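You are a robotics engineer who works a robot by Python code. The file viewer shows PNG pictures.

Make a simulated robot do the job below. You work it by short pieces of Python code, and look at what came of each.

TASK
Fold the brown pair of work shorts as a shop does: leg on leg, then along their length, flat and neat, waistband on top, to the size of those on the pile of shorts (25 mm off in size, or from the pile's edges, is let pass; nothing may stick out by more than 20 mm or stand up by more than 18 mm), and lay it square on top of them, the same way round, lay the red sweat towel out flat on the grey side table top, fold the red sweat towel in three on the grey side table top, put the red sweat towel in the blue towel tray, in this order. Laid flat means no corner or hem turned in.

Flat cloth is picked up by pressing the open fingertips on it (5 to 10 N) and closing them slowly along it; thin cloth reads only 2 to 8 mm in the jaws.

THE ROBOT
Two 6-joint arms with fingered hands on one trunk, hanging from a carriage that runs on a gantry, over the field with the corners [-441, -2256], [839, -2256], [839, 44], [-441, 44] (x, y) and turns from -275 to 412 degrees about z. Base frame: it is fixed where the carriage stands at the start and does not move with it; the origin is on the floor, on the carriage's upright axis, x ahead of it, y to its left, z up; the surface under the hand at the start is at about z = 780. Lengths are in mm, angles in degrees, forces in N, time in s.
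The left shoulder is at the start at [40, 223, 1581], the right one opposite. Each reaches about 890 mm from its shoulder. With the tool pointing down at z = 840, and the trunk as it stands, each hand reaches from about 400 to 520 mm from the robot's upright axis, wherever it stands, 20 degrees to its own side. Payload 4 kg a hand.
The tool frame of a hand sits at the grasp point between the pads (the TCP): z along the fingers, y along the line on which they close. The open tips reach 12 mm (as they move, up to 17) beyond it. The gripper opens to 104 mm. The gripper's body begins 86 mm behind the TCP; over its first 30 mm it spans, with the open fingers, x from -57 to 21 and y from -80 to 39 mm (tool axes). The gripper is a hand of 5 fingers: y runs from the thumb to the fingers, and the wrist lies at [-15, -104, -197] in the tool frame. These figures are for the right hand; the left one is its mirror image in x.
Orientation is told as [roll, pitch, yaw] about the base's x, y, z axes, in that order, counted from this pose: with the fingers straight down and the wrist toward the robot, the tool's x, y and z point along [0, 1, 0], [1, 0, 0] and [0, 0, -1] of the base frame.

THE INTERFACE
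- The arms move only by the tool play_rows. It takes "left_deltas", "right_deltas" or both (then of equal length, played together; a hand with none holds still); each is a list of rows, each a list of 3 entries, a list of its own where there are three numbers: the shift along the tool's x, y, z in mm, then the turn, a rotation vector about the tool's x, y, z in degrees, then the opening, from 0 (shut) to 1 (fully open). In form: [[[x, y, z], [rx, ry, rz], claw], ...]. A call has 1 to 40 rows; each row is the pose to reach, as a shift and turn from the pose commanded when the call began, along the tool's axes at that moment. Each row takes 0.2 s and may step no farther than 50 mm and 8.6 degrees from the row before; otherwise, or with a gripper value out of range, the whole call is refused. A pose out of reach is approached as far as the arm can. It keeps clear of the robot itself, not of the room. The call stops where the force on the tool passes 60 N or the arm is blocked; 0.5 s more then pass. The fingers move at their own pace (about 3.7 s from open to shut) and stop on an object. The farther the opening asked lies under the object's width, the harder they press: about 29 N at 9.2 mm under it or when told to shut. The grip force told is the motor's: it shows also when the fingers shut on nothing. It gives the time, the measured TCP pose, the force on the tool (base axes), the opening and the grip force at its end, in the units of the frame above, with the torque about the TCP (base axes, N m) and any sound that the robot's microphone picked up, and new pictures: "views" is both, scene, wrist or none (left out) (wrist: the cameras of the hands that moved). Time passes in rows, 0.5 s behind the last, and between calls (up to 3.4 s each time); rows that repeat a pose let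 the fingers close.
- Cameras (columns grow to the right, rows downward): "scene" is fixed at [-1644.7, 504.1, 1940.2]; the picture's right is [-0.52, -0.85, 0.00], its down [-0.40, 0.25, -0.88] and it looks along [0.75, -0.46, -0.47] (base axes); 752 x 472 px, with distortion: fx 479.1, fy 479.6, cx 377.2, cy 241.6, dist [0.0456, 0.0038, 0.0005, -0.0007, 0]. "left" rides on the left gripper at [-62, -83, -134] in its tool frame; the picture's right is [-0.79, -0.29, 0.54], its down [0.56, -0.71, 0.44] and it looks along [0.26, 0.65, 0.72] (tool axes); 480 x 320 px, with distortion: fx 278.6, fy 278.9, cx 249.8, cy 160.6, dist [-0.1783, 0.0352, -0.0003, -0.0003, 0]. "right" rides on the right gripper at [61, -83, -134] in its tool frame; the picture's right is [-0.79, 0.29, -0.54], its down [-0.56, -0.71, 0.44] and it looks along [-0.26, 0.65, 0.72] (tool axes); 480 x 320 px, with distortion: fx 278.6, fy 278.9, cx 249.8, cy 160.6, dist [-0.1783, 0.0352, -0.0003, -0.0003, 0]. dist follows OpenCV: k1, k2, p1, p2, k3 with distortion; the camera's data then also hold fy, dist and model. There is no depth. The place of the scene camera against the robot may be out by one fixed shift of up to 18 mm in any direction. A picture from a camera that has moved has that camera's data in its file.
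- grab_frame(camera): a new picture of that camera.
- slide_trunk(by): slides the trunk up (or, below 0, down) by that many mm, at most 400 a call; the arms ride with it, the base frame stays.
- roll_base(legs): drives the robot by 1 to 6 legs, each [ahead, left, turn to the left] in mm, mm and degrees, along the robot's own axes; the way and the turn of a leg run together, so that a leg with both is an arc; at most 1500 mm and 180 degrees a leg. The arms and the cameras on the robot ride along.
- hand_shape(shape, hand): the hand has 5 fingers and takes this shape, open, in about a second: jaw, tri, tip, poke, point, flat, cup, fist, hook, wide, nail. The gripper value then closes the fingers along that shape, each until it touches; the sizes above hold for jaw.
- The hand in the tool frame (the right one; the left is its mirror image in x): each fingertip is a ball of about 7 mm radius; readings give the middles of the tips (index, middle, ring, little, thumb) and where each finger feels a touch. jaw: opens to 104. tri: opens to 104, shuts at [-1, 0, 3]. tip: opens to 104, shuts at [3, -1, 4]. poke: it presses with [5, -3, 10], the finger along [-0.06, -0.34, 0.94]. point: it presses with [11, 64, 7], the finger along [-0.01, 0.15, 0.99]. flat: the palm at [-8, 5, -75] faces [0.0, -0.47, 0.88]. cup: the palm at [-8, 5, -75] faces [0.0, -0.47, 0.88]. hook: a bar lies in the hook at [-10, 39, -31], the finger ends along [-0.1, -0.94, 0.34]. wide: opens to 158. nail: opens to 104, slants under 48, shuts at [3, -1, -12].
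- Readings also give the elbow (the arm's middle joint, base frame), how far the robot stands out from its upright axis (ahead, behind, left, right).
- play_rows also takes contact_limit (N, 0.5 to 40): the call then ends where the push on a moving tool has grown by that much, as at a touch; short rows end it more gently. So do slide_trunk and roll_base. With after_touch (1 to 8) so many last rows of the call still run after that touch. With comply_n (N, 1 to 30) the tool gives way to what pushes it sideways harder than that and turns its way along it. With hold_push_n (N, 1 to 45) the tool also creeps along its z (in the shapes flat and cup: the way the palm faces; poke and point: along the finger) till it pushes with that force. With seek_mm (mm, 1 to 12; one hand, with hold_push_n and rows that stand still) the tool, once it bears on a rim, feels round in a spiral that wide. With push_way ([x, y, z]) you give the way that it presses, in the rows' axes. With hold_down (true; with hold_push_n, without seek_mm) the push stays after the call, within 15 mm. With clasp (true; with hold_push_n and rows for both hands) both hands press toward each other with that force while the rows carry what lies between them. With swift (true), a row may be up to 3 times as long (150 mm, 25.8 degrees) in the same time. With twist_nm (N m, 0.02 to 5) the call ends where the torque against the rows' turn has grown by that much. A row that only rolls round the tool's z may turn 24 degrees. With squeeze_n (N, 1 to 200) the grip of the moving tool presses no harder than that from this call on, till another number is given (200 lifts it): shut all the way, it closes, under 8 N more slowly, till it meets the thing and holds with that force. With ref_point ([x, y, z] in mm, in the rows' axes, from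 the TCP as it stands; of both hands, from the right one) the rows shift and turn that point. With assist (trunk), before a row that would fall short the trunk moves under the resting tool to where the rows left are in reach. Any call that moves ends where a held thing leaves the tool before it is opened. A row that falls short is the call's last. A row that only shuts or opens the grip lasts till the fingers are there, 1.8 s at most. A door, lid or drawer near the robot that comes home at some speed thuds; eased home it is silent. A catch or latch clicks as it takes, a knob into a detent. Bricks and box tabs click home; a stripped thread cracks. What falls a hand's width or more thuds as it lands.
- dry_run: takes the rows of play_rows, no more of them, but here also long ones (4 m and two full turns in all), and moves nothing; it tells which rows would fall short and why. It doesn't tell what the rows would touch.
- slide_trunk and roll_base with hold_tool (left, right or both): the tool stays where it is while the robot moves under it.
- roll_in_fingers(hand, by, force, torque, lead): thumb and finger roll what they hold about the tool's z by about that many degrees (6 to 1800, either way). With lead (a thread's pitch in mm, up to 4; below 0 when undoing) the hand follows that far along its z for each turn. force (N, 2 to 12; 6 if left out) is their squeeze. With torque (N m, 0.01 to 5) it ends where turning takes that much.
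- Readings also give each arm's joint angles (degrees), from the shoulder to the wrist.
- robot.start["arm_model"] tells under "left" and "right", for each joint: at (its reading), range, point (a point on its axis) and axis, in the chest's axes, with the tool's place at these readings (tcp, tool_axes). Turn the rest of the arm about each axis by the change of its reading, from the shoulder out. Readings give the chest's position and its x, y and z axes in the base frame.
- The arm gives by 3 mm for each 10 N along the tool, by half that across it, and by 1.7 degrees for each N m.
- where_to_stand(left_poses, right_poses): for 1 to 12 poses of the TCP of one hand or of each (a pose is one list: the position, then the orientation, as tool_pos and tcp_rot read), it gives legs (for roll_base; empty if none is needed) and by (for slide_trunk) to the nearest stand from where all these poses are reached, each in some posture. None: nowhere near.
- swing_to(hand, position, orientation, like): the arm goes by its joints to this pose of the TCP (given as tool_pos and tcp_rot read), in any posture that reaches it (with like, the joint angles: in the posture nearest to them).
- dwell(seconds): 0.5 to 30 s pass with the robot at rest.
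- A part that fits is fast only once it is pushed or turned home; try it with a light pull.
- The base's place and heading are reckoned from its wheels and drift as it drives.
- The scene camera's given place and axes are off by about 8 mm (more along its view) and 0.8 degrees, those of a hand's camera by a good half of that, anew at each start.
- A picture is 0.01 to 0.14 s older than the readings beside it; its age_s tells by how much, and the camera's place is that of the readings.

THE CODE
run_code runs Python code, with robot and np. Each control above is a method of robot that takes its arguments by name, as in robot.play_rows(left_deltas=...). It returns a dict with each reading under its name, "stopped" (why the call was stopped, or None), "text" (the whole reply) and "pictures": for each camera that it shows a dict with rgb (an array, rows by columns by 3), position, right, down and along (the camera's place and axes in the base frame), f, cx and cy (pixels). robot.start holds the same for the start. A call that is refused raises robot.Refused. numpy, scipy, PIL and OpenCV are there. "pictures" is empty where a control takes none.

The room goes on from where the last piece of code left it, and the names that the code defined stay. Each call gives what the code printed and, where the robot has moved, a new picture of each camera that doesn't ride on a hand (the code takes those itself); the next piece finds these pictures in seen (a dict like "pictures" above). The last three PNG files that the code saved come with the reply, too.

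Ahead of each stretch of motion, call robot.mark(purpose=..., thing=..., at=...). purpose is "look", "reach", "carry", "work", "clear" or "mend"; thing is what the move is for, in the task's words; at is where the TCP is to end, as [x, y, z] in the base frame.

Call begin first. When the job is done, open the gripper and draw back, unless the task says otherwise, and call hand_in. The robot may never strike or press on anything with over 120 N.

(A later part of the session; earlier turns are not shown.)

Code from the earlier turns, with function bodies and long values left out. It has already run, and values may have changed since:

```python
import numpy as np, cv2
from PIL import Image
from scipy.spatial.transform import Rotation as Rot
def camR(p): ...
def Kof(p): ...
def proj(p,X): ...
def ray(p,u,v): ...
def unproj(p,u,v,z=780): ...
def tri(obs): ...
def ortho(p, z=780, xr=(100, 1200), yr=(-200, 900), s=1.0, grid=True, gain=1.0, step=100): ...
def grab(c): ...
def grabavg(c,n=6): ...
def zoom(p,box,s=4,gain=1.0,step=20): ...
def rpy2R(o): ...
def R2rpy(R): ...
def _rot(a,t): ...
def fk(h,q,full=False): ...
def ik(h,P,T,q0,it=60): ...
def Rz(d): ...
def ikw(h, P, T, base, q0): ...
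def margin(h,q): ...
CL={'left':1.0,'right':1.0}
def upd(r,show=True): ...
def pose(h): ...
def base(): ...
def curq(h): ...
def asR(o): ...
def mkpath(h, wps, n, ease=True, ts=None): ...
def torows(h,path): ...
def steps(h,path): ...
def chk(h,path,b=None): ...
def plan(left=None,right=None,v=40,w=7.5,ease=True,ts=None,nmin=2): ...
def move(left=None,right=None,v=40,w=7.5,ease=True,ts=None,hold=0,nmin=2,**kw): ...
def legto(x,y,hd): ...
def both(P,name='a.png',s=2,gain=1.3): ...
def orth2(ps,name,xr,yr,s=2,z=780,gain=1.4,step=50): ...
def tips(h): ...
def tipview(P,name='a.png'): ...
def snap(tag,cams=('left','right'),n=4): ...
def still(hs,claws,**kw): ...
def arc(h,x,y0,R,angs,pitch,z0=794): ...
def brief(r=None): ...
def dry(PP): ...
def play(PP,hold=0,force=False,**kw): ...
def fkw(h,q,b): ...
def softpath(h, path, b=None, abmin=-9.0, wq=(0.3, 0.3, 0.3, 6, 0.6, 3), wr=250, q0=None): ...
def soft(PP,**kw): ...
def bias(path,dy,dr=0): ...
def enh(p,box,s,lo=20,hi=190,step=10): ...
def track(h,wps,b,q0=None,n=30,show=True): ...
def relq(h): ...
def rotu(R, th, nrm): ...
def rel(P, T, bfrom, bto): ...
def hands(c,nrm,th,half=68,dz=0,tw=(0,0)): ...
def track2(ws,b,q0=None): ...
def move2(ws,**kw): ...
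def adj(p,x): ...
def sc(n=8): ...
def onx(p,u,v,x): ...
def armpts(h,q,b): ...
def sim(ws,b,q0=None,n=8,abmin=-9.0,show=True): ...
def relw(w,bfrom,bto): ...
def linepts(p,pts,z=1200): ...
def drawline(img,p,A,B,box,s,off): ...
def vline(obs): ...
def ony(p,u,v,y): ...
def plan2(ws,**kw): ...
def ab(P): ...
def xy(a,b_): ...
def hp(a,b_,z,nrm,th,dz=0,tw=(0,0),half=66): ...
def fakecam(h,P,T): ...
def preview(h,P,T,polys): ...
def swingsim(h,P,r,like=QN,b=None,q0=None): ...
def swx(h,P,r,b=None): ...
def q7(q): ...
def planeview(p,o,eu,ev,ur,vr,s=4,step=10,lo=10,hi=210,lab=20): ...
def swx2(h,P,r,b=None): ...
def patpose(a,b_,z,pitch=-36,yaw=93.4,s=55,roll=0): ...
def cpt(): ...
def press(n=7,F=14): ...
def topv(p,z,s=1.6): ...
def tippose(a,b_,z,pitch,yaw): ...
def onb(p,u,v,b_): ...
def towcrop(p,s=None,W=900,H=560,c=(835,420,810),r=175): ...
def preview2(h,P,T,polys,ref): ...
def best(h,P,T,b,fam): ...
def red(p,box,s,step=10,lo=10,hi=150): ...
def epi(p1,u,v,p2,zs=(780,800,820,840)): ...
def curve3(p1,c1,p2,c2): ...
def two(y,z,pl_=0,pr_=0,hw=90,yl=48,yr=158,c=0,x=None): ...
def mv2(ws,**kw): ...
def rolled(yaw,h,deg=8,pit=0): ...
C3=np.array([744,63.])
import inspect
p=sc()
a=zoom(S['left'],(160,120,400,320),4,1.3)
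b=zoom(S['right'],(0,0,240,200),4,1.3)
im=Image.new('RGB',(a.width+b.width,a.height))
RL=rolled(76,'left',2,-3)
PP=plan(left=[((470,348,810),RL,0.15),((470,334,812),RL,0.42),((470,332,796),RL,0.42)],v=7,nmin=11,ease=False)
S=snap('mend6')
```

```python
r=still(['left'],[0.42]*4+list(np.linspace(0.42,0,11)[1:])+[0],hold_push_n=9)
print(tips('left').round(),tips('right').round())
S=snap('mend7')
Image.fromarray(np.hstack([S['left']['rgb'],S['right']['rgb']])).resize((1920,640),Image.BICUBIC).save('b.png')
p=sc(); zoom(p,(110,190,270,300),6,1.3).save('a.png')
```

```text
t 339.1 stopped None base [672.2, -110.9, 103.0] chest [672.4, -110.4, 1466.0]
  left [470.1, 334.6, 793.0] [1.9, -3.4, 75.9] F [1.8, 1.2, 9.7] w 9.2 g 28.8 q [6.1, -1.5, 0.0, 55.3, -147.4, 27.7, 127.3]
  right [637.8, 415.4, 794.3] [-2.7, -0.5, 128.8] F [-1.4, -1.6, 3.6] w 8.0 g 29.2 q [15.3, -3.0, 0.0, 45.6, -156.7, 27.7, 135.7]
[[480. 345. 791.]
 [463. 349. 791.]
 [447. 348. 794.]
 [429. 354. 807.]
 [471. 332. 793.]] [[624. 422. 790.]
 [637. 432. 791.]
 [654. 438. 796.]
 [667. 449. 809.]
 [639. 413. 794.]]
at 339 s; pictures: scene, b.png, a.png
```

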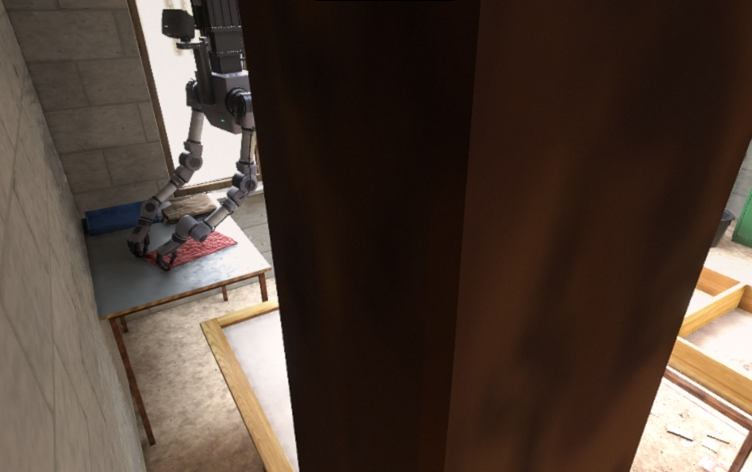

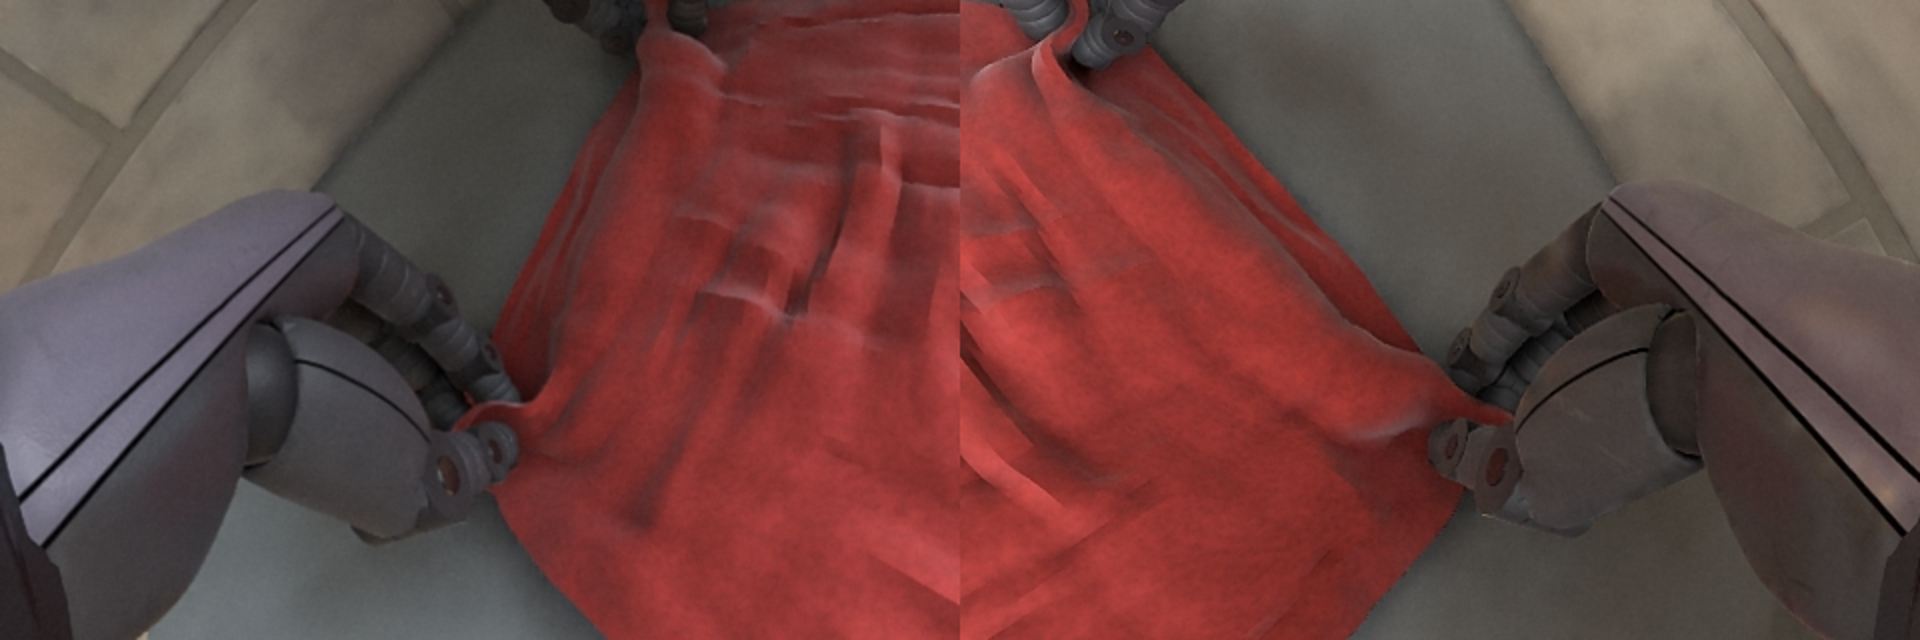

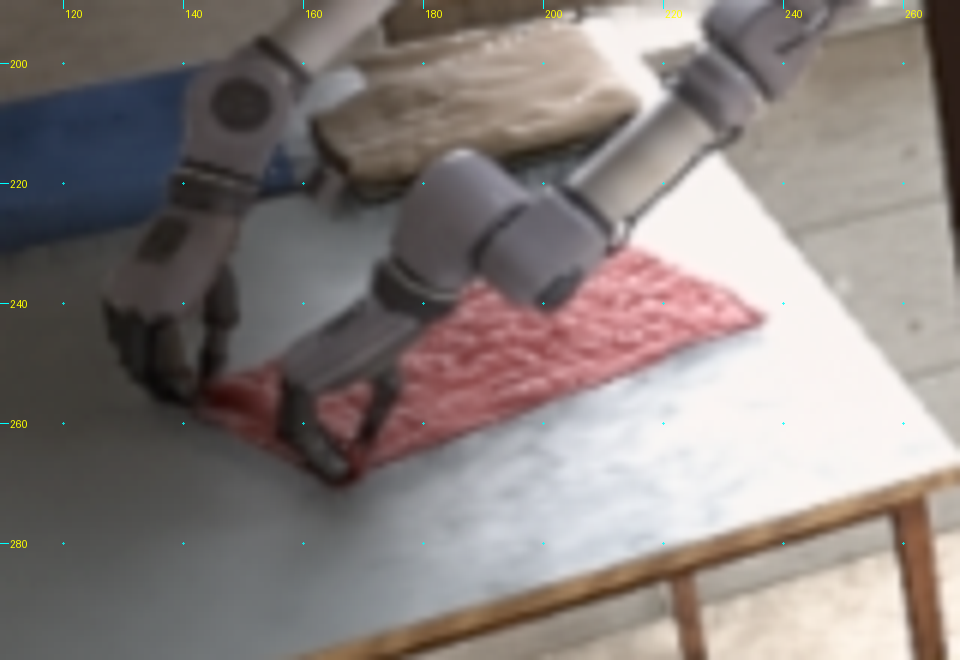

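```python
orth2([p],'a.png',(380,800),(-50,480),s=2,z=783)
u=np.array([np.cos(np.radians(102.5)),np.sin(np.radians(102.5)),0]); ax=np.array([u[1],-u[0],0])  # ax: to the right
def tilt(R,deg): return Rot.from_rotvec(ax*np.radians(deg)).as_matrix()@R   # +deg: fingertips toward far side
PL,RL0=pose('left'); PR,RR0=pose('right')
print('test',tilt(RL0,25)[:,2])
def foldw(h,P0,R0,D,T,zs=(826,852,840,815),fr=(0.2,0.5,0.77,1.0),tf=(0.15,0.5,0.8,1.0),out=0):
    return [(np.r_[(P0-u*D*f+ax*out*f)[:2],z],tilt(R0,T*t),0.0) for f,z,t in zip(fr,zs,tf)]
for T in (15,25,35):
    print('T',T)
    track('left',foldw('left',PL,RL0,138,T,out=-2),base()); track('right',foldw('right',PR,RR0,150,T,out=2),base())
```

```text
test [-0.1  0.5 -0.9]
T 15
left [475.7 307.6 826. ] [ 2.9 -5.4 75.8] q [  -2.4   -1.3   71.8 -151.8   32.9  132.6] err 0.0 min|q5| 28 minab -1 dq 1
left [484.1 267.  852. ] [  5.3 -10.1  75.5] q [ -12.9   -1.6   84.2 -149.    30.1  128.9] err 0.0 min|q5| 30 minab -2 dq 0
left [491.6 230.5 840. ] [  7.4 -14.1  75.1] q [ -19.5   -3.3   82.  -131.9   19.9  108.3] err 0.1 min|q5| 20 minab -3 dq 1
left [498.  199.4 815. ] [  8.9 -16.8  74.7] q [-23.1  -8.6  74.3 -92.7  13.6  62. ] err 0.1 min|q5| 14 minab -9 dq 2
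right [644.7 386.2 826. ] [ -3.7  -2.5 128.8] q [   5.2   -3.3   65.6 -161.3   34.9  140.3] err 0.0 min|q5| 28 minab -3 dq 1
right [655.  342.4 852. ] [ -6.   -7.2 129. ] q [  -6.5   -4.    81.2 -160.6   33.9  138.2] err 0.0 min|q5| 34 minab -4 dq 1
right [664.3 303.  840. ] [ -8.1 -11.2 129.4] q [ -14.1   -4.7   81.9 -151.8   23.8  127.2] err 0.0 min|q5| 24 minab -5 dq 1
right [672.2 269.4 815. ] [ -9.5 -13.9 129.7] q [ -18.5   -7.7   73.9 -121.6   12.2   92.4] err 0.2 min|q5| 12 minab -8 dq 2
T 25
left [475.7 307.6 826. ] [ 3.6 -6.8 75.8] q [  -3.1   -1.4   71.6 -150.1   30.8  130.4] err 0.0 min|q5| 28 minab -1 dq 1
left [484.1 267.  852. ] [  7.6 -14.5  75. ] q [ -14.6   -2.6   81.5 -138.5   22.6  116.1] err 0.0 min|q5| 23 minab -3 dq 1
left [491.6 230.5 840. ] [ 11.4 -21.2  73.9] q [-21.4  -9.8  75.8 -86.5  13.8  54.3] err 0.1 min|q5| 14 minab -10 dq 3
left [498.  199.4 815. ] [ 14.  -25.5  72.8] q [-23.7 -13.5  71.1 -52.   18.7  14.5] err 0.1 min|q5| 14 minab -13 dq 2
right [644.7 386.2 826. ] [ -4.4  -3.9 128.9] q [   4.5   -3.4   65.7 -160.3   32.9  138.9] err 0.0 min|q5| 28 minab -3 dq 1
right [655.  342.4 852. ] [ -8.3 -11.7 129.4] q [  -8.4   -4.4   79.8 -154.9   26.3  131.1] err 0.0 min|q5| 26 minab -4 dq 1
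right [664.3 303.  840. ] [-11.9 -18.3 130.3] q [ -16.4   -9.4   73.8 -110.1   10.8   78.9] err 0.2 min|q5| 11 minab -9 dq 4
right [672.2 269.4 815. ] [-14.4 -22.8 131.2] q [-19.8 -16.4  69.5 -53.6  12.4  13.9] err 0.2 min|q5| 10 minab -16 dq 4
T 35
left [475.7 307.6 826. ] [ 4.3 -8.1 75.7] q [  -3.7   -1.5   71.2 -148.    28.7  127.8] err 0.0 min|q5| 28 minab -2 dq 1
left [484.1 267.  852. ] [ 10.1 -19.   74.3] q [ -16.1   -5.3   77.1 -116.5   15.8   90. ] err 0.2 min|q5| 16 minab -5 dq 2
left [491.6 230.5 840. ] [ 15.7 -28.1  72. ] q [-21.9 -13.6  73.2 -55.1  18.3  17.6] err 0.2 min|q5| 14 minab -14 dq 3
left [498.  199.4 815. ] [ 20.  -34.1  69.8] q [-22.5 -13.8  65.3 -34.4  30.6  -5.8] err 0.0 min|q5| 19 minab -14 dq 1
right [644.7 386.2 826. ] [ -5.   -5.2 128.9] q [   3.8   -3.4   65.7 -159.1   30.9  137.3] err 0.0 min|q5| 28 minab -3 dq 1
right [655.  342.4 852. ] [-10.7 -16.1 130. ] q [ -10.    -5.3   76.6 -142.9   18.1  116.9] err 0.1 min|q5| 18 minab -5 dq 1
right [664.3 303.  840. ] [-16.  -25.4 131.9] q [-17.4 -16.4  70.9 -57.3  12.   17.7] err 0.2 min|q5| 9 minab -16 dq 5
right [672.2 269.4 815. ] [-20.  -31.4 133.8] q [-19.2 -17.   65.1 -32.1  24.  -10.2] err 0.0 min|q5| 12 minab -17 dq 2
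at 339 s; pictures: a.png
```

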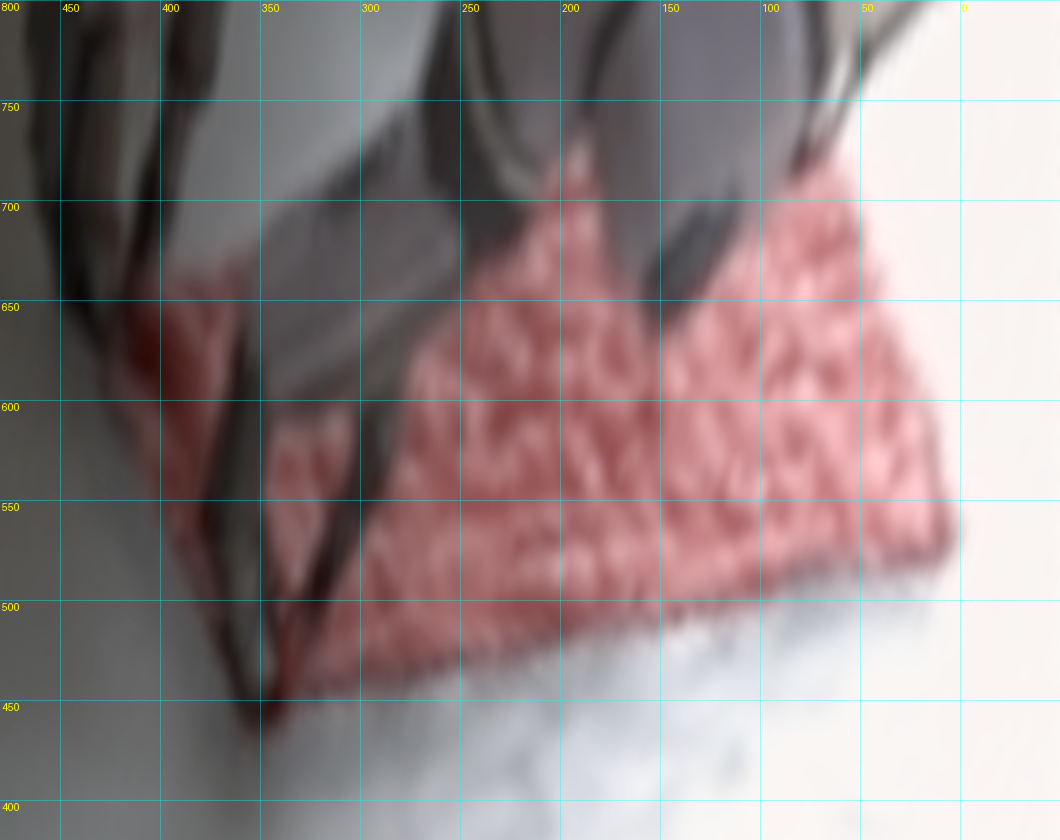

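```python
WL=foldw('left',PL,RL0,138,9,out=-2,zs=(826,852,840,814)); WR=foldw('right',PR,RR0,150,9,out=2,zs=(826,852,840,814))
track('left',WL,base()); track('right',WR,base())
robot.mark(purpose='work',thing='red sweat towel (fold the far third over)',at=WL[-1][0].round().tolist())
PP=plan(left=WL,right=WR,v=17,nmin=14,ts=[1,2.15,3.1,4.1])
print(len(PP['left']),dry(PP))
r=play(PP)
S=snap('fold1'); p=sc()
Image.fromarray(np.hstack([S['left']['rgb'],S['right']['rgb']])).resize((1920,640),Image.BICUBIC).save('b.png')
zoom(p,(120,190,270,290),6,1.3).save('a.png')
orth2([S['left'],S['right']],'c.png',(430,750),(100,400),s=3,z=790,step=25)
```

```text
left [475.7 307.6 826. ] [ 2.5 -4.6 75.9] q [  -2.    -1.2   71.9 -152.7   34.1  133.8] err 0.0 min|q5| 28 minab -1 dq 1
left [484.1 267.  852. ] [ 3.9 -7.4 75.7] q [ -11.7   -1.3   85.1 -152.8   34.6  133.7] err 0.0 min|q5| 34 minab -1 dq 0
left [491.6 230.5 840. ] [ 5.2 -9.8 75.5] q [ -18.    -1.8   85.3 -145.4   27.1  124.6] err 0.0 min|q5| 27 minab -2 dq 0
left [498.  199.4 814. ] [  6.  -11.4  75.4] q [ -21.6   -3.6   78.9 -127.5   18.4  103.3] err 0.0 min|q5| 18 minab -4 dq 1
right [644.7 386.2 826. ] [ -3.3  -1.7 128.8] q [   5.7   -3.3   65.5 -161.9   36.   141. ] err 0.0 min|q5| 28 minab -3 dq 1
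right [655.  342.4 852. ] [ -4.7  -4.5 128.9] q [  -5.2   -3.9   81.5 -162.7   38.2  141. ] err 0.0 min|q5| 36 minab -4 dq 1
right [664.3 303.  840. ] [ -5.9  -7.  129. ] q [ -12.4   -4.3   83.9 -158.8   31.4  135.7] err 0.0 min|q5| 31 minab -4 dq 0
right [672.2 269.4 814. ] [ -6.7  -8.6 129.1] q [ -16.7   -4.7   79.6 -149.7   22.2  124.9] err 0.0 min|q5| 22 minab -5 dq 1
16 []
t 342.7 stopped None base [672.2, -110.9, 103.0] chest [672.3, -111.0, 1466.0]
  left [497.5, 196.1, 811.2] [6.1, -10.7, 75.1] F [0.6, 1.2, 0.5] w 6.0 g 28.9 q [-21.5, -3.4, 0.0, 78.9, -129.5, 18.8, 105.1]
  right [672.8, 267.6, 812.9] [-6.6, -8.4, 129.0] F [-1.6, -1.1, -0.4] w 6.0 g 29.1 q [-16.8, -4.6, 0.0, 79.6, -149.7, 22.1, 125.2]
at 343 s; pictures: scene, b.png, a.png, c.png
```

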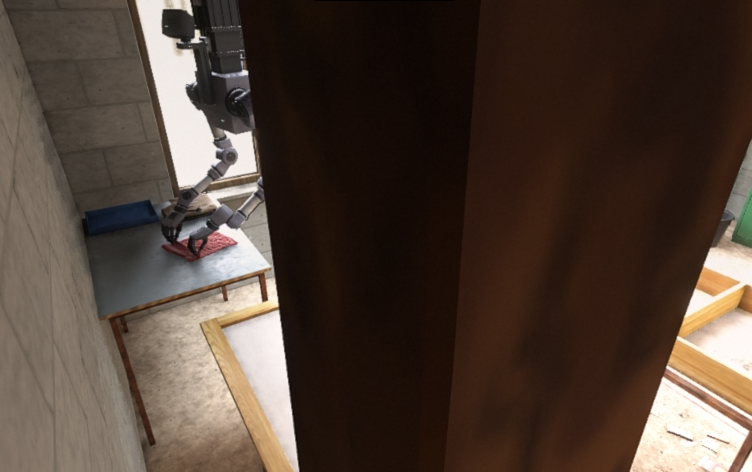

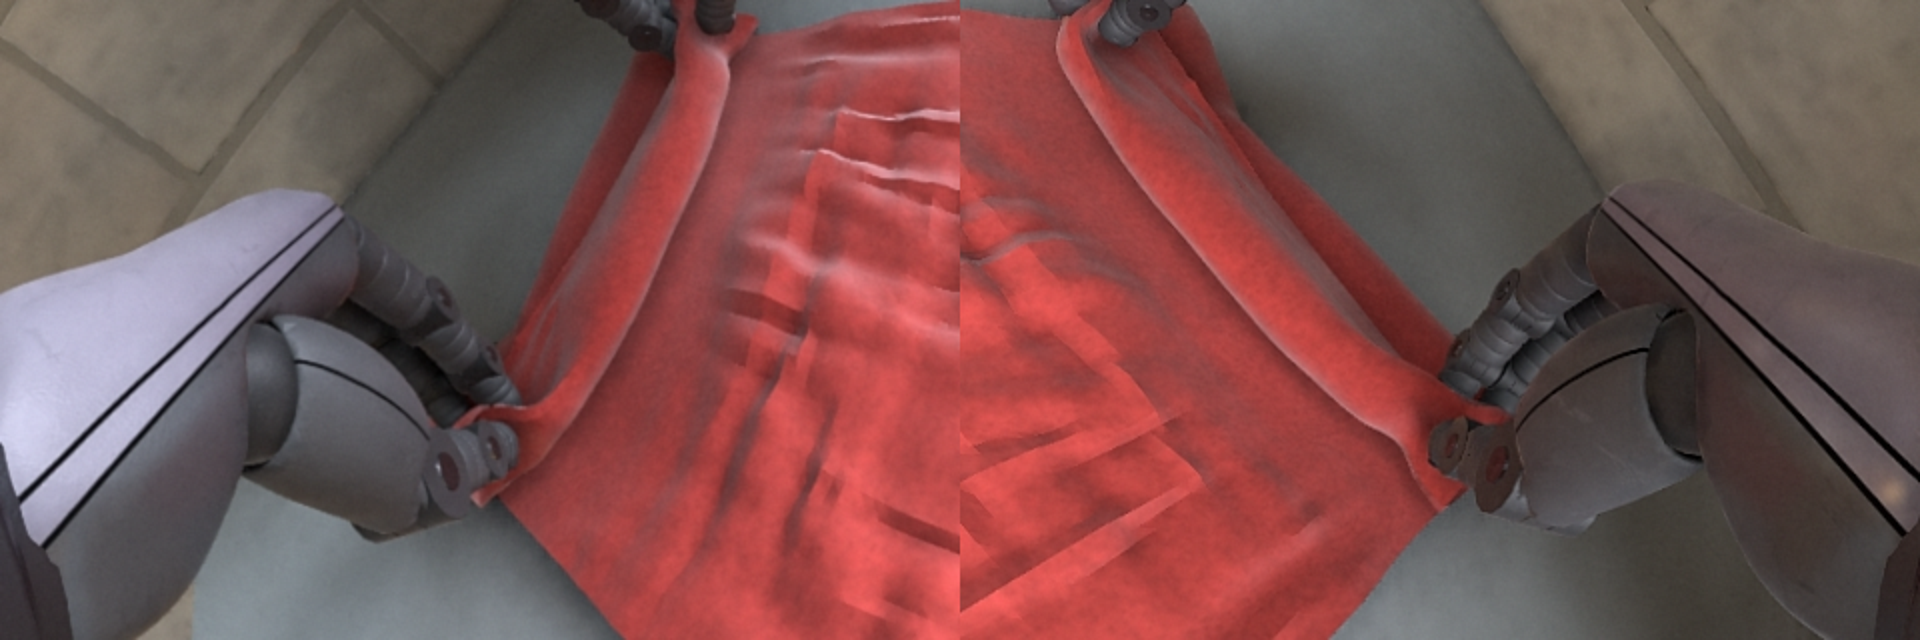

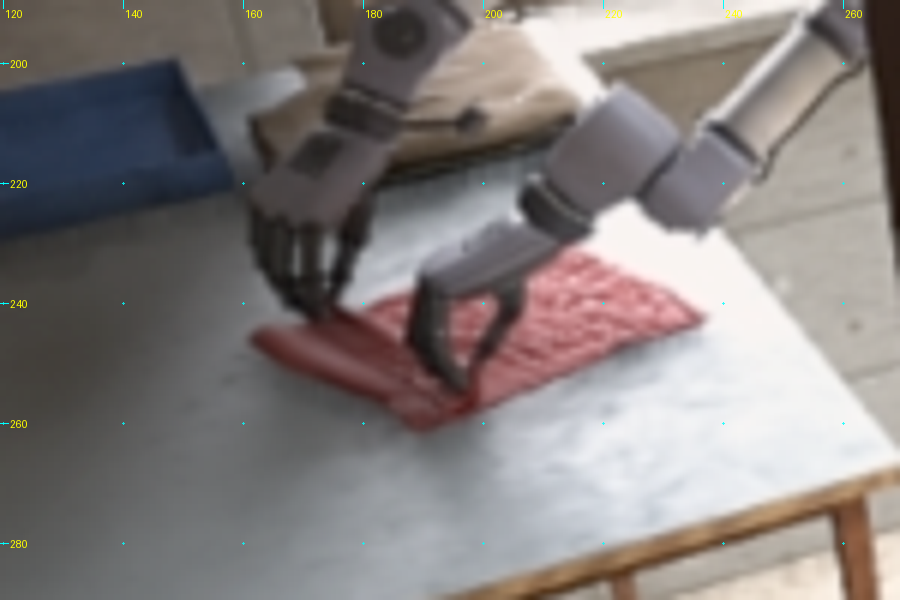

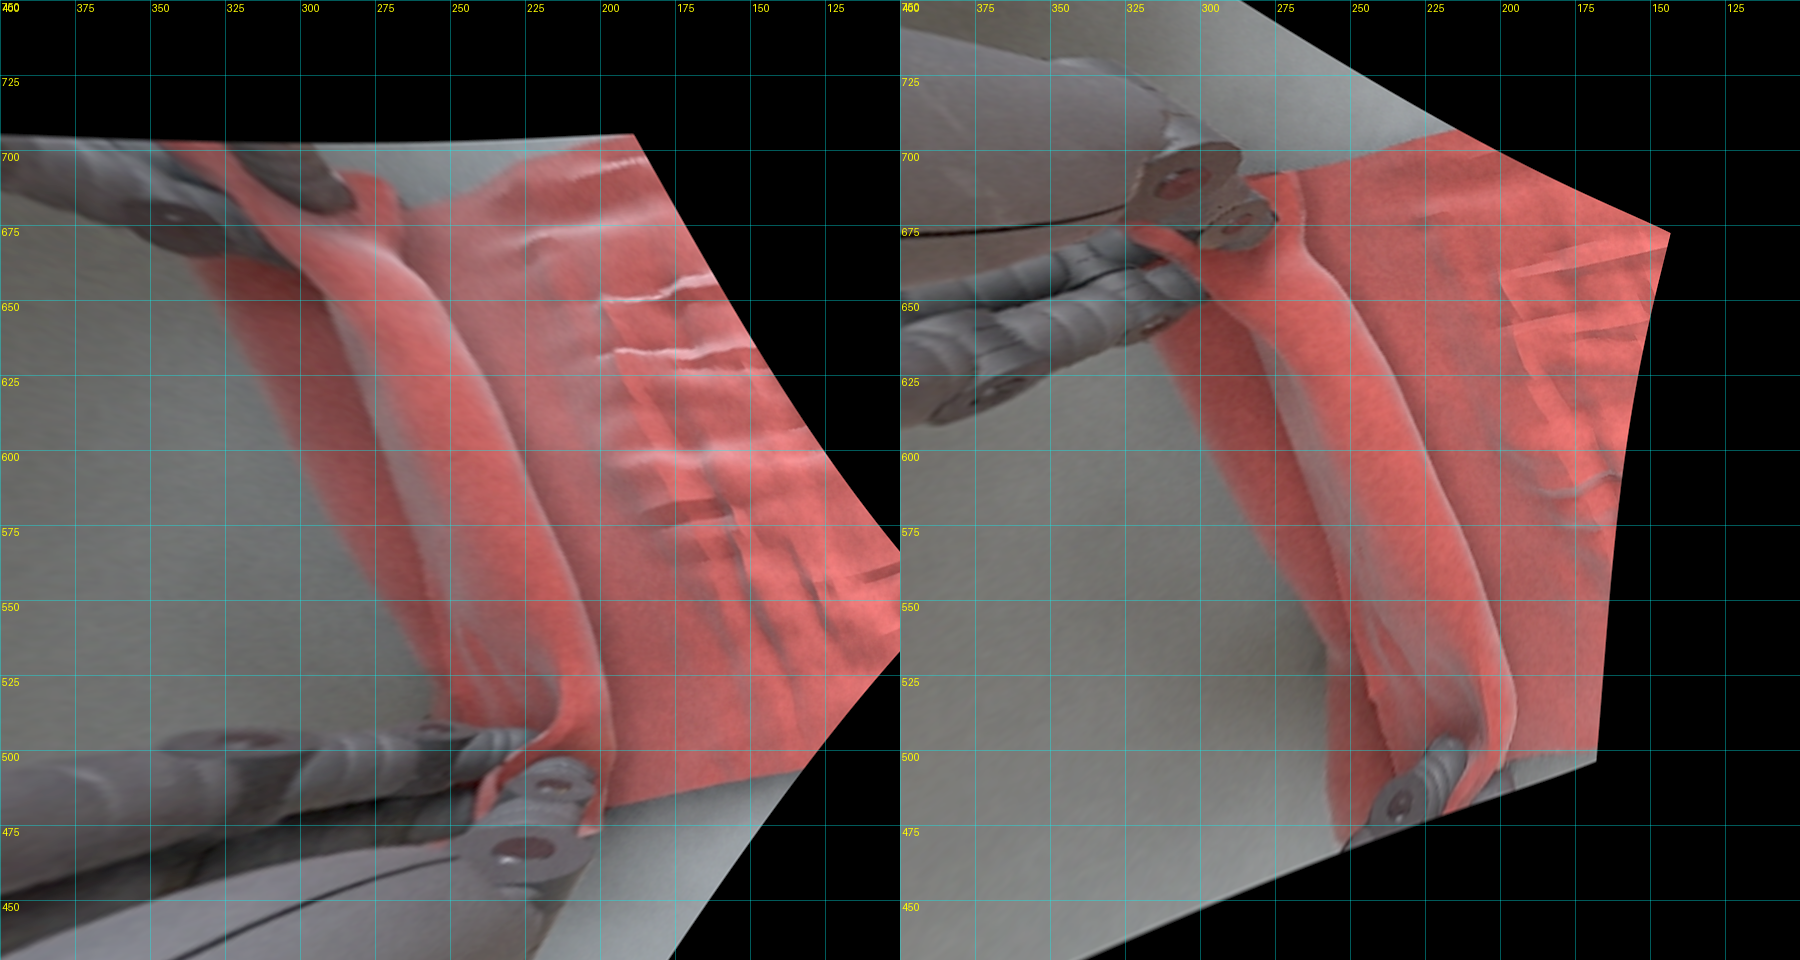

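```python
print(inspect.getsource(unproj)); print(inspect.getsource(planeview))
orth2([p],'a.png',(420,800),(-30,400),s=2.4,z=786)
red(p,(150,220,245,270),14,10,20,230).save('b.png')
O=np.array([518,3,0.])
def st(P): d=np.r_[np.array(P,float)[:2],0]-O; return np.array([d@ax,d@u]).round()
for uv in [(161,246),(188.5,261),(237,242.3)]:
    P=unproj(p,uv,787); print(uv,P.round(),st(P))
for P in [(468,252),(530,257),(600,300),(640,321),(665,337),pose('left')[0],pose('right')[0],C3]: print(P,st(P))
```

```text
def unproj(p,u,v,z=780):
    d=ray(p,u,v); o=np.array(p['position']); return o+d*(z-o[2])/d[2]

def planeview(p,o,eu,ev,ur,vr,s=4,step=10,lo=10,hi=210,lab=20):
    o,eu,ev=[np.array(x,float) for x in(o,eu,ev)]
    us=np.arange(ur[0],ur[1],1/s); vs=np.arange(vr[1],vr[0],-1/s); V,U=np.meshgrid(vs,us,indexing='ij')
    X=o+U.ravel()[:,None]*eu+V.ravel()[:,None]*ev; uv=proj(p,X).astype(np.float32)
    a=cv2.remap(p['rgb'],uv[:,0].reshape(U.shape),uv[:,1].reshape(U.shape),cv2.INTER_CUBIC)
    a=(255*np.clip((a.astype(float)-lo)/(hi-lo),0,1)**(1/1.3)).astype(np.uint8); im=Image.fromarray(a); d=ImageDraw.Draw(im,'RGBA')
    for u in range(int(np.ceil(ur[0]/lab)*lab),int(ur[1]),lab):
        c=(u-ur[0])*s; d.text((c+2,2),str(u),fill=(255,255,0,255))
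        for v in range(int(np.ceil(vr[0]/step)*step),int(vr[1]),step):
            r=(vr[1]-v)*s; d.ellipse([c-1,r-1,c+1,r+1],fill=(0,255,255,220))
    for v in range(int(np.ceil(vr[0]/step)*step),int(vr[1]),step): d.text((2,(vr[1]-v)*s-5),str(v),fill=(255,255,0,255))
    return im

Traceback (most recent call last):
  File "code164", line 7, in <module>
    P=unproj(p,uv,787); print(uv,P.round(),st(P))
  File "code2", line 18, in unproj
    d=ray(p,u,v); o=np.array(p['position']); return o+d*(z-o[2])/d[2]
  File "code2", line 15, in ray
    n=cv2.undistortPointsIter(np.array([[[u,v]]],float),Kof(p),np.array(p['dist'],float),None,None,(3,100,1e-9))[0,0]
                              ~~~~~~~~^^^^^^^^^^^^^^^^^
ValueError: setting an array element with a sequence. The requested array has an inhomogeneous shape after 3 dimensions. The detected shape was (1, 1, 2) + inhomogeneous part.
at 343 s; pictures: a.png, b.png
```

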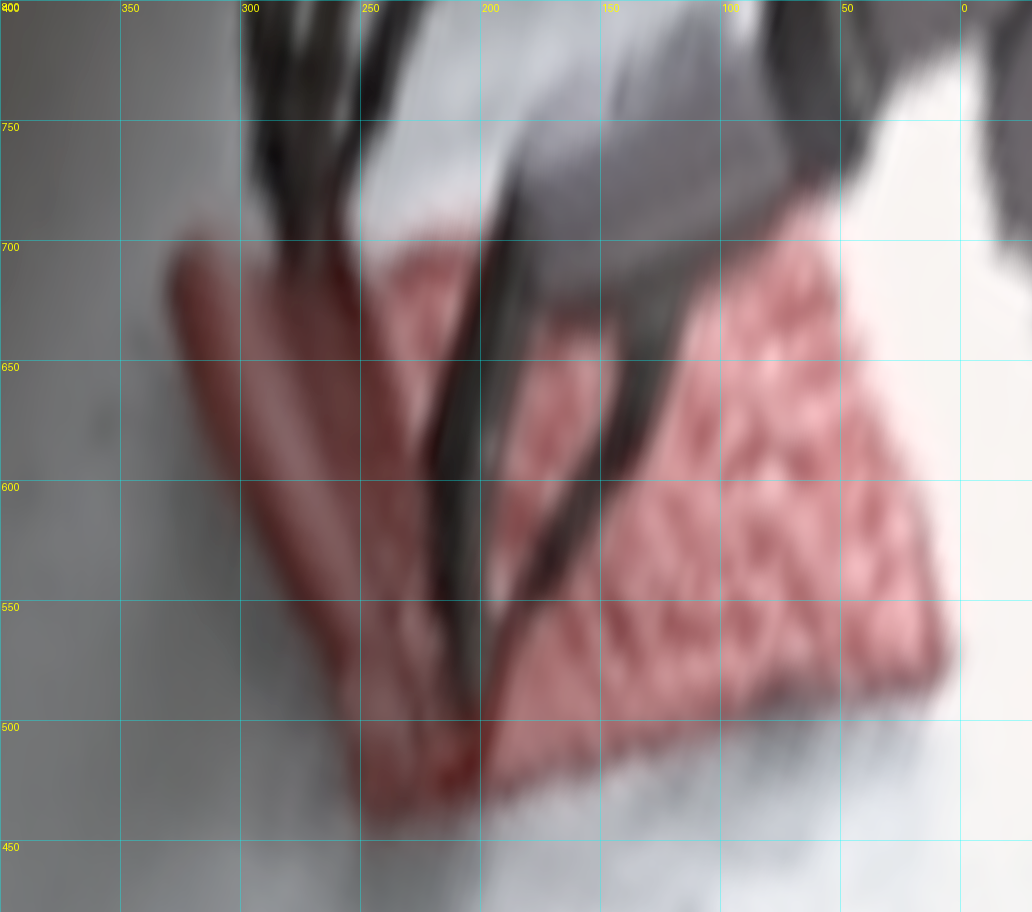

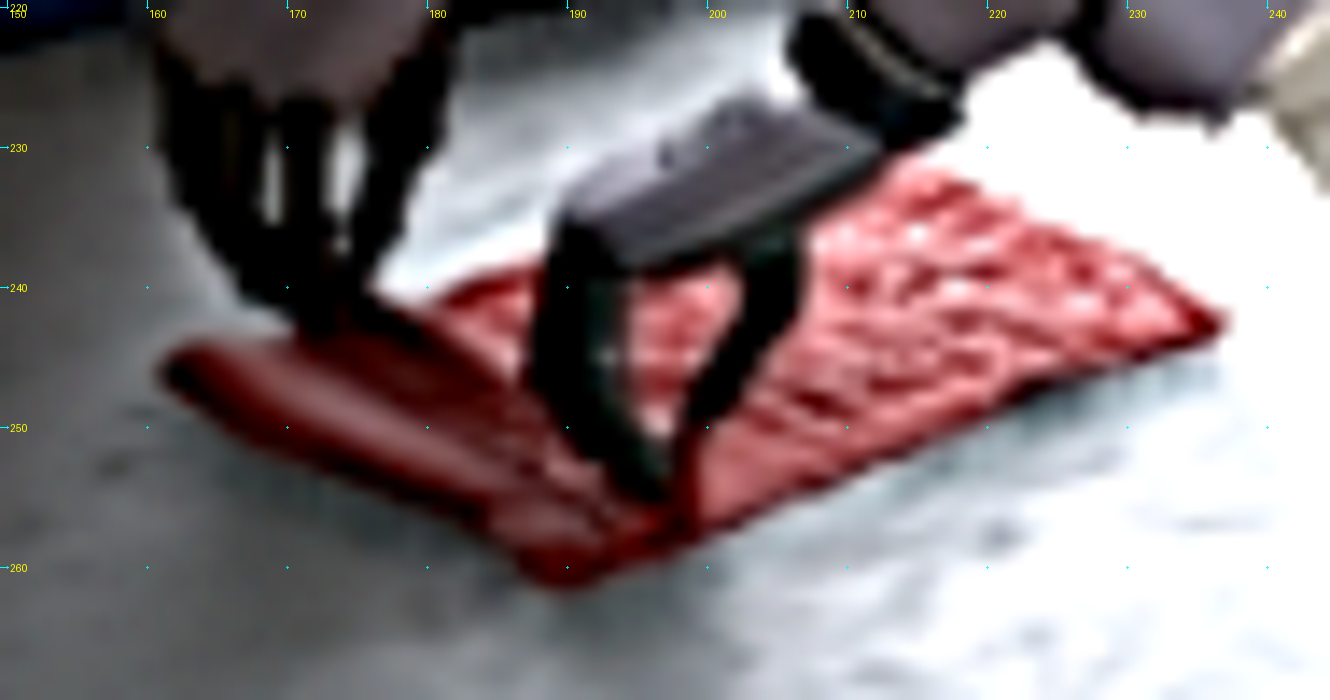

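```python
PL,RL0=pose('left'); PR,RR0=pose('right')
PR2=PR-u*28+np.array([0,0,1.])
track('right',[(PR2,RR0)],base())
robot.mark(purpose='work',thing='red sweat towel (square the first fold)',at=PR2.round().tolist())
PP=plan(right=[(PR-u*14+np.array([0,0,4.]),RR0,0),(PR2,RR0,0)],v=9,nmin=5)
r=play(PP)
S=snap('fold1b'); p=sc()
Image.fromarray(np.hstack([S['left']['rgb'],S['right']['rgb']])).resize((1920,640),Image.BICUBIC).save('b.png')
orth2([p],'a.png',(420,800),(-30,400),s=2,z=786)
orth2([S['left'],S['right']],'c.png',(430,750),(100,400),s=3,z=790,step=25)
```

```text
right [678.9 240.3 813.9] [ -6.6  -8.4 129. ] q [ -21.2   -5.1   82.4 -147.5   21.   122.2] err 0.0 min|q5| 21 minab -5 dq 0
t 344.1 stopped None base [672.2, -110.9, 103.0] chest [672.3, -111.0, 1466.0]
  left [497.3, 196.2, 811.2] [6.2, -10.6, 75.1] F [-0.1, 1.2, 0.2] w 4.0 g 28.7 q [-21.5, -3.3, 0.0, 79.0, -129.7, 18.8, 105.3]
  right [679.1, 240.9, 814.1] [-6.7, -8.5, 129.0] F [-1.2, -0.6, -0.2] w 6.0 g 29.0 q [-21.2, -5.0, 0.0, 82.4, -147.6, 20.9, 122.3]
at 344 s; pictures: scene, b.png, a.png, c.png
```

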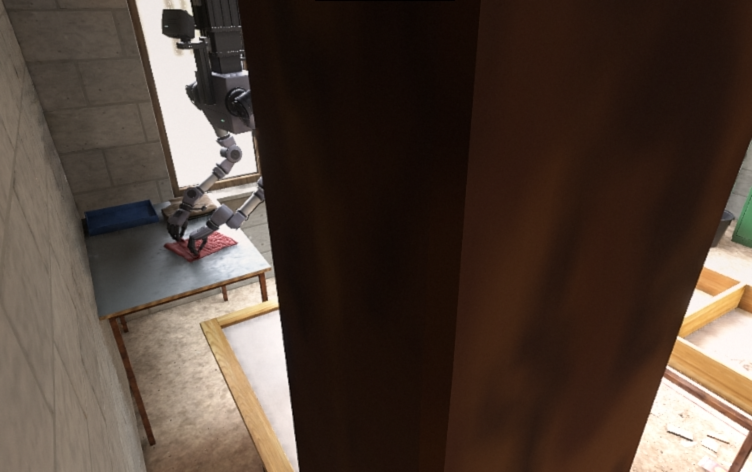

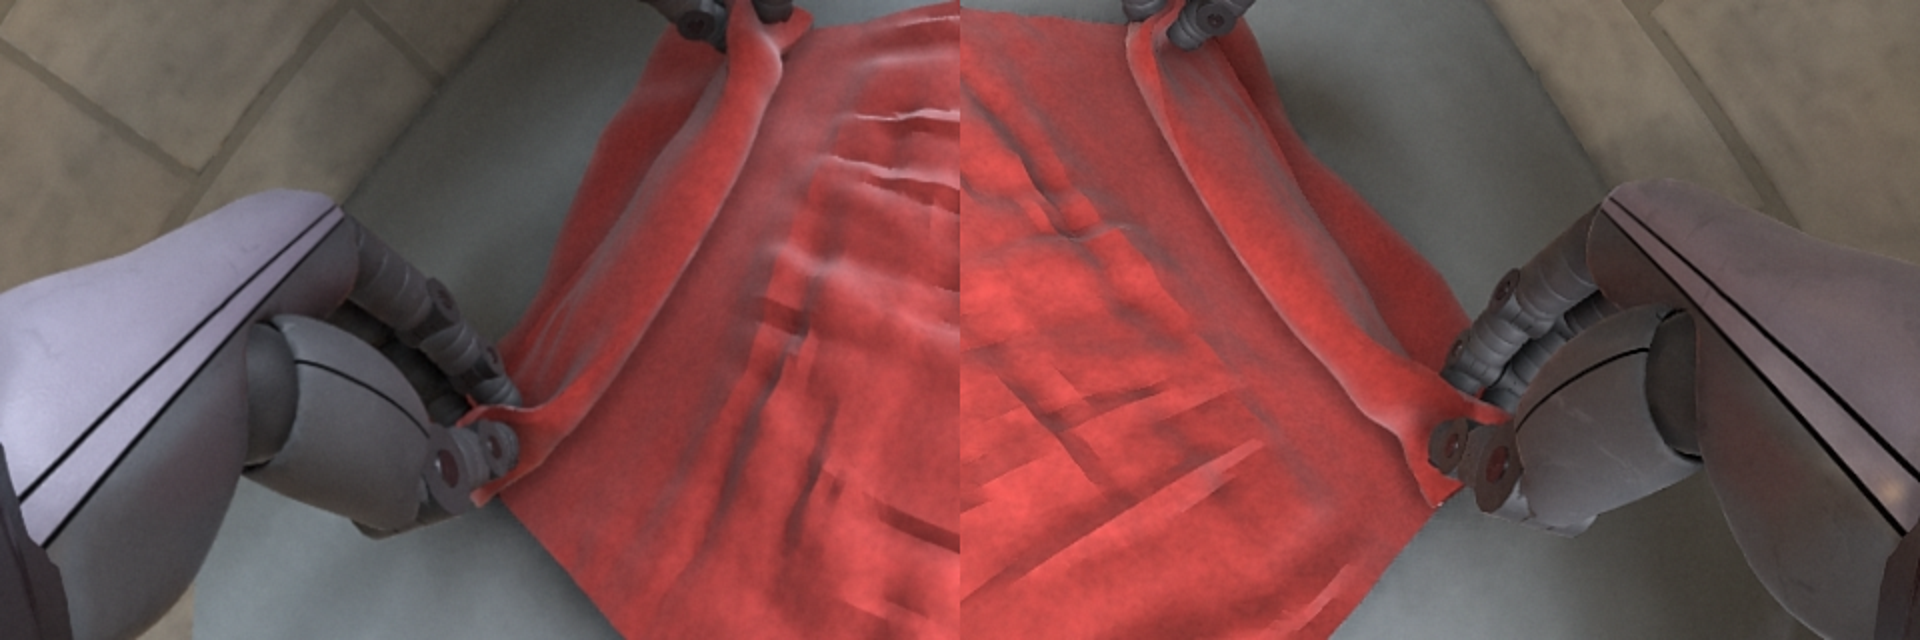

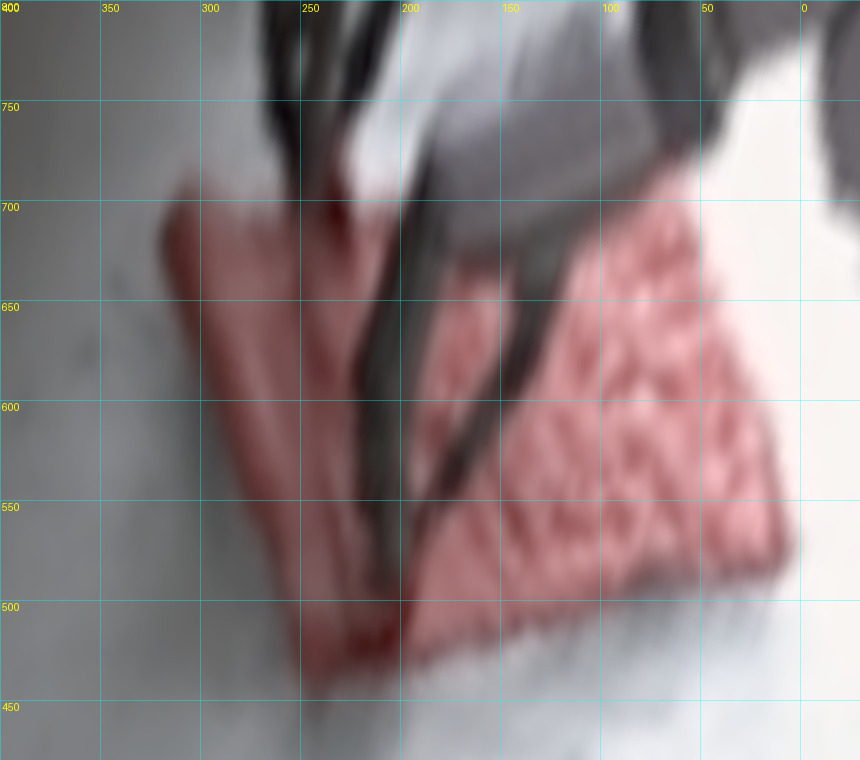

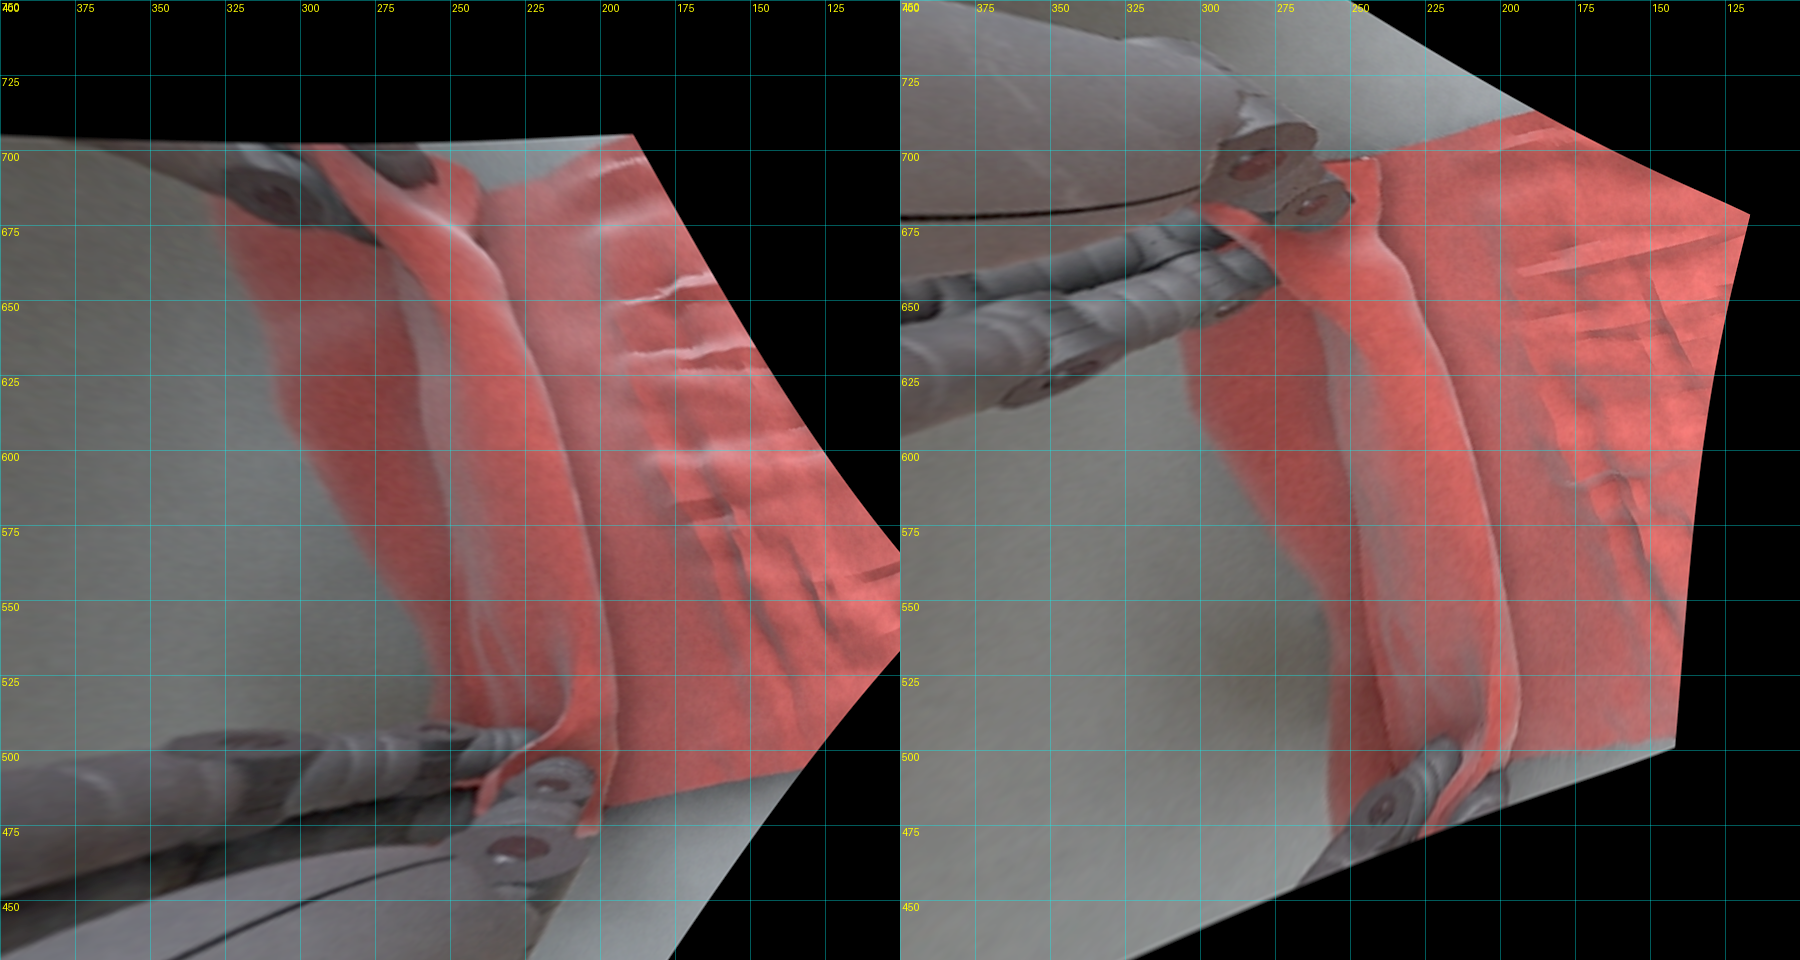

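```python
PL,RL0=pose('left'); PR,RR0=pose('right')
robot.mark(purpose='clear',thing='red sweat towel (let go of the first flap)',at=(PL+[0,0,8]).round().tolist())
PP=plan(left=[(PL+[0,0,8],RL0,0.45)],right=[(PR+[0,0,6],RR0,0.45)],nmin=8,ease=False)
r=play(PP)
S=snap('rel1'); p=sc()
Image.fromarray(np.hstack([S['left']['rgb'],S['right']['rgb']])).resize((1920,640),Image.BICUBIC).save('b.png')
zoom(p,(140,200,250,280),8,1.2).save('a.png')
orth2([S['left'],S['right']],'c.png',(430,750),(100,400),s=3,z=790,step=25)
```

```text
t 347.2 stopped None base [672.2, -110.9, 103.0] chest [672.3, -110.9, 1466.0]
  left [497.5, 196.3, 818.7] [6.2, -10.6, 75.1] F [-0.4, 0.9, 0.2] w 45.2 g 0.1 q [-22.1, -3.0, 0.0, 81.4, -133.2, 20.1, 109.4]
  right [679.0, 240.9, 820.0] [-6.7, -8.4, 129.0] F [-0.4, -0.5, -0.6] w 44.8 g 0.1 q [-21.6, -5.0, 0.0, 84.3, -149.3, 22.2, 124.2]
at 347 s; pictures: scene, b.png, a.png, c.png
```

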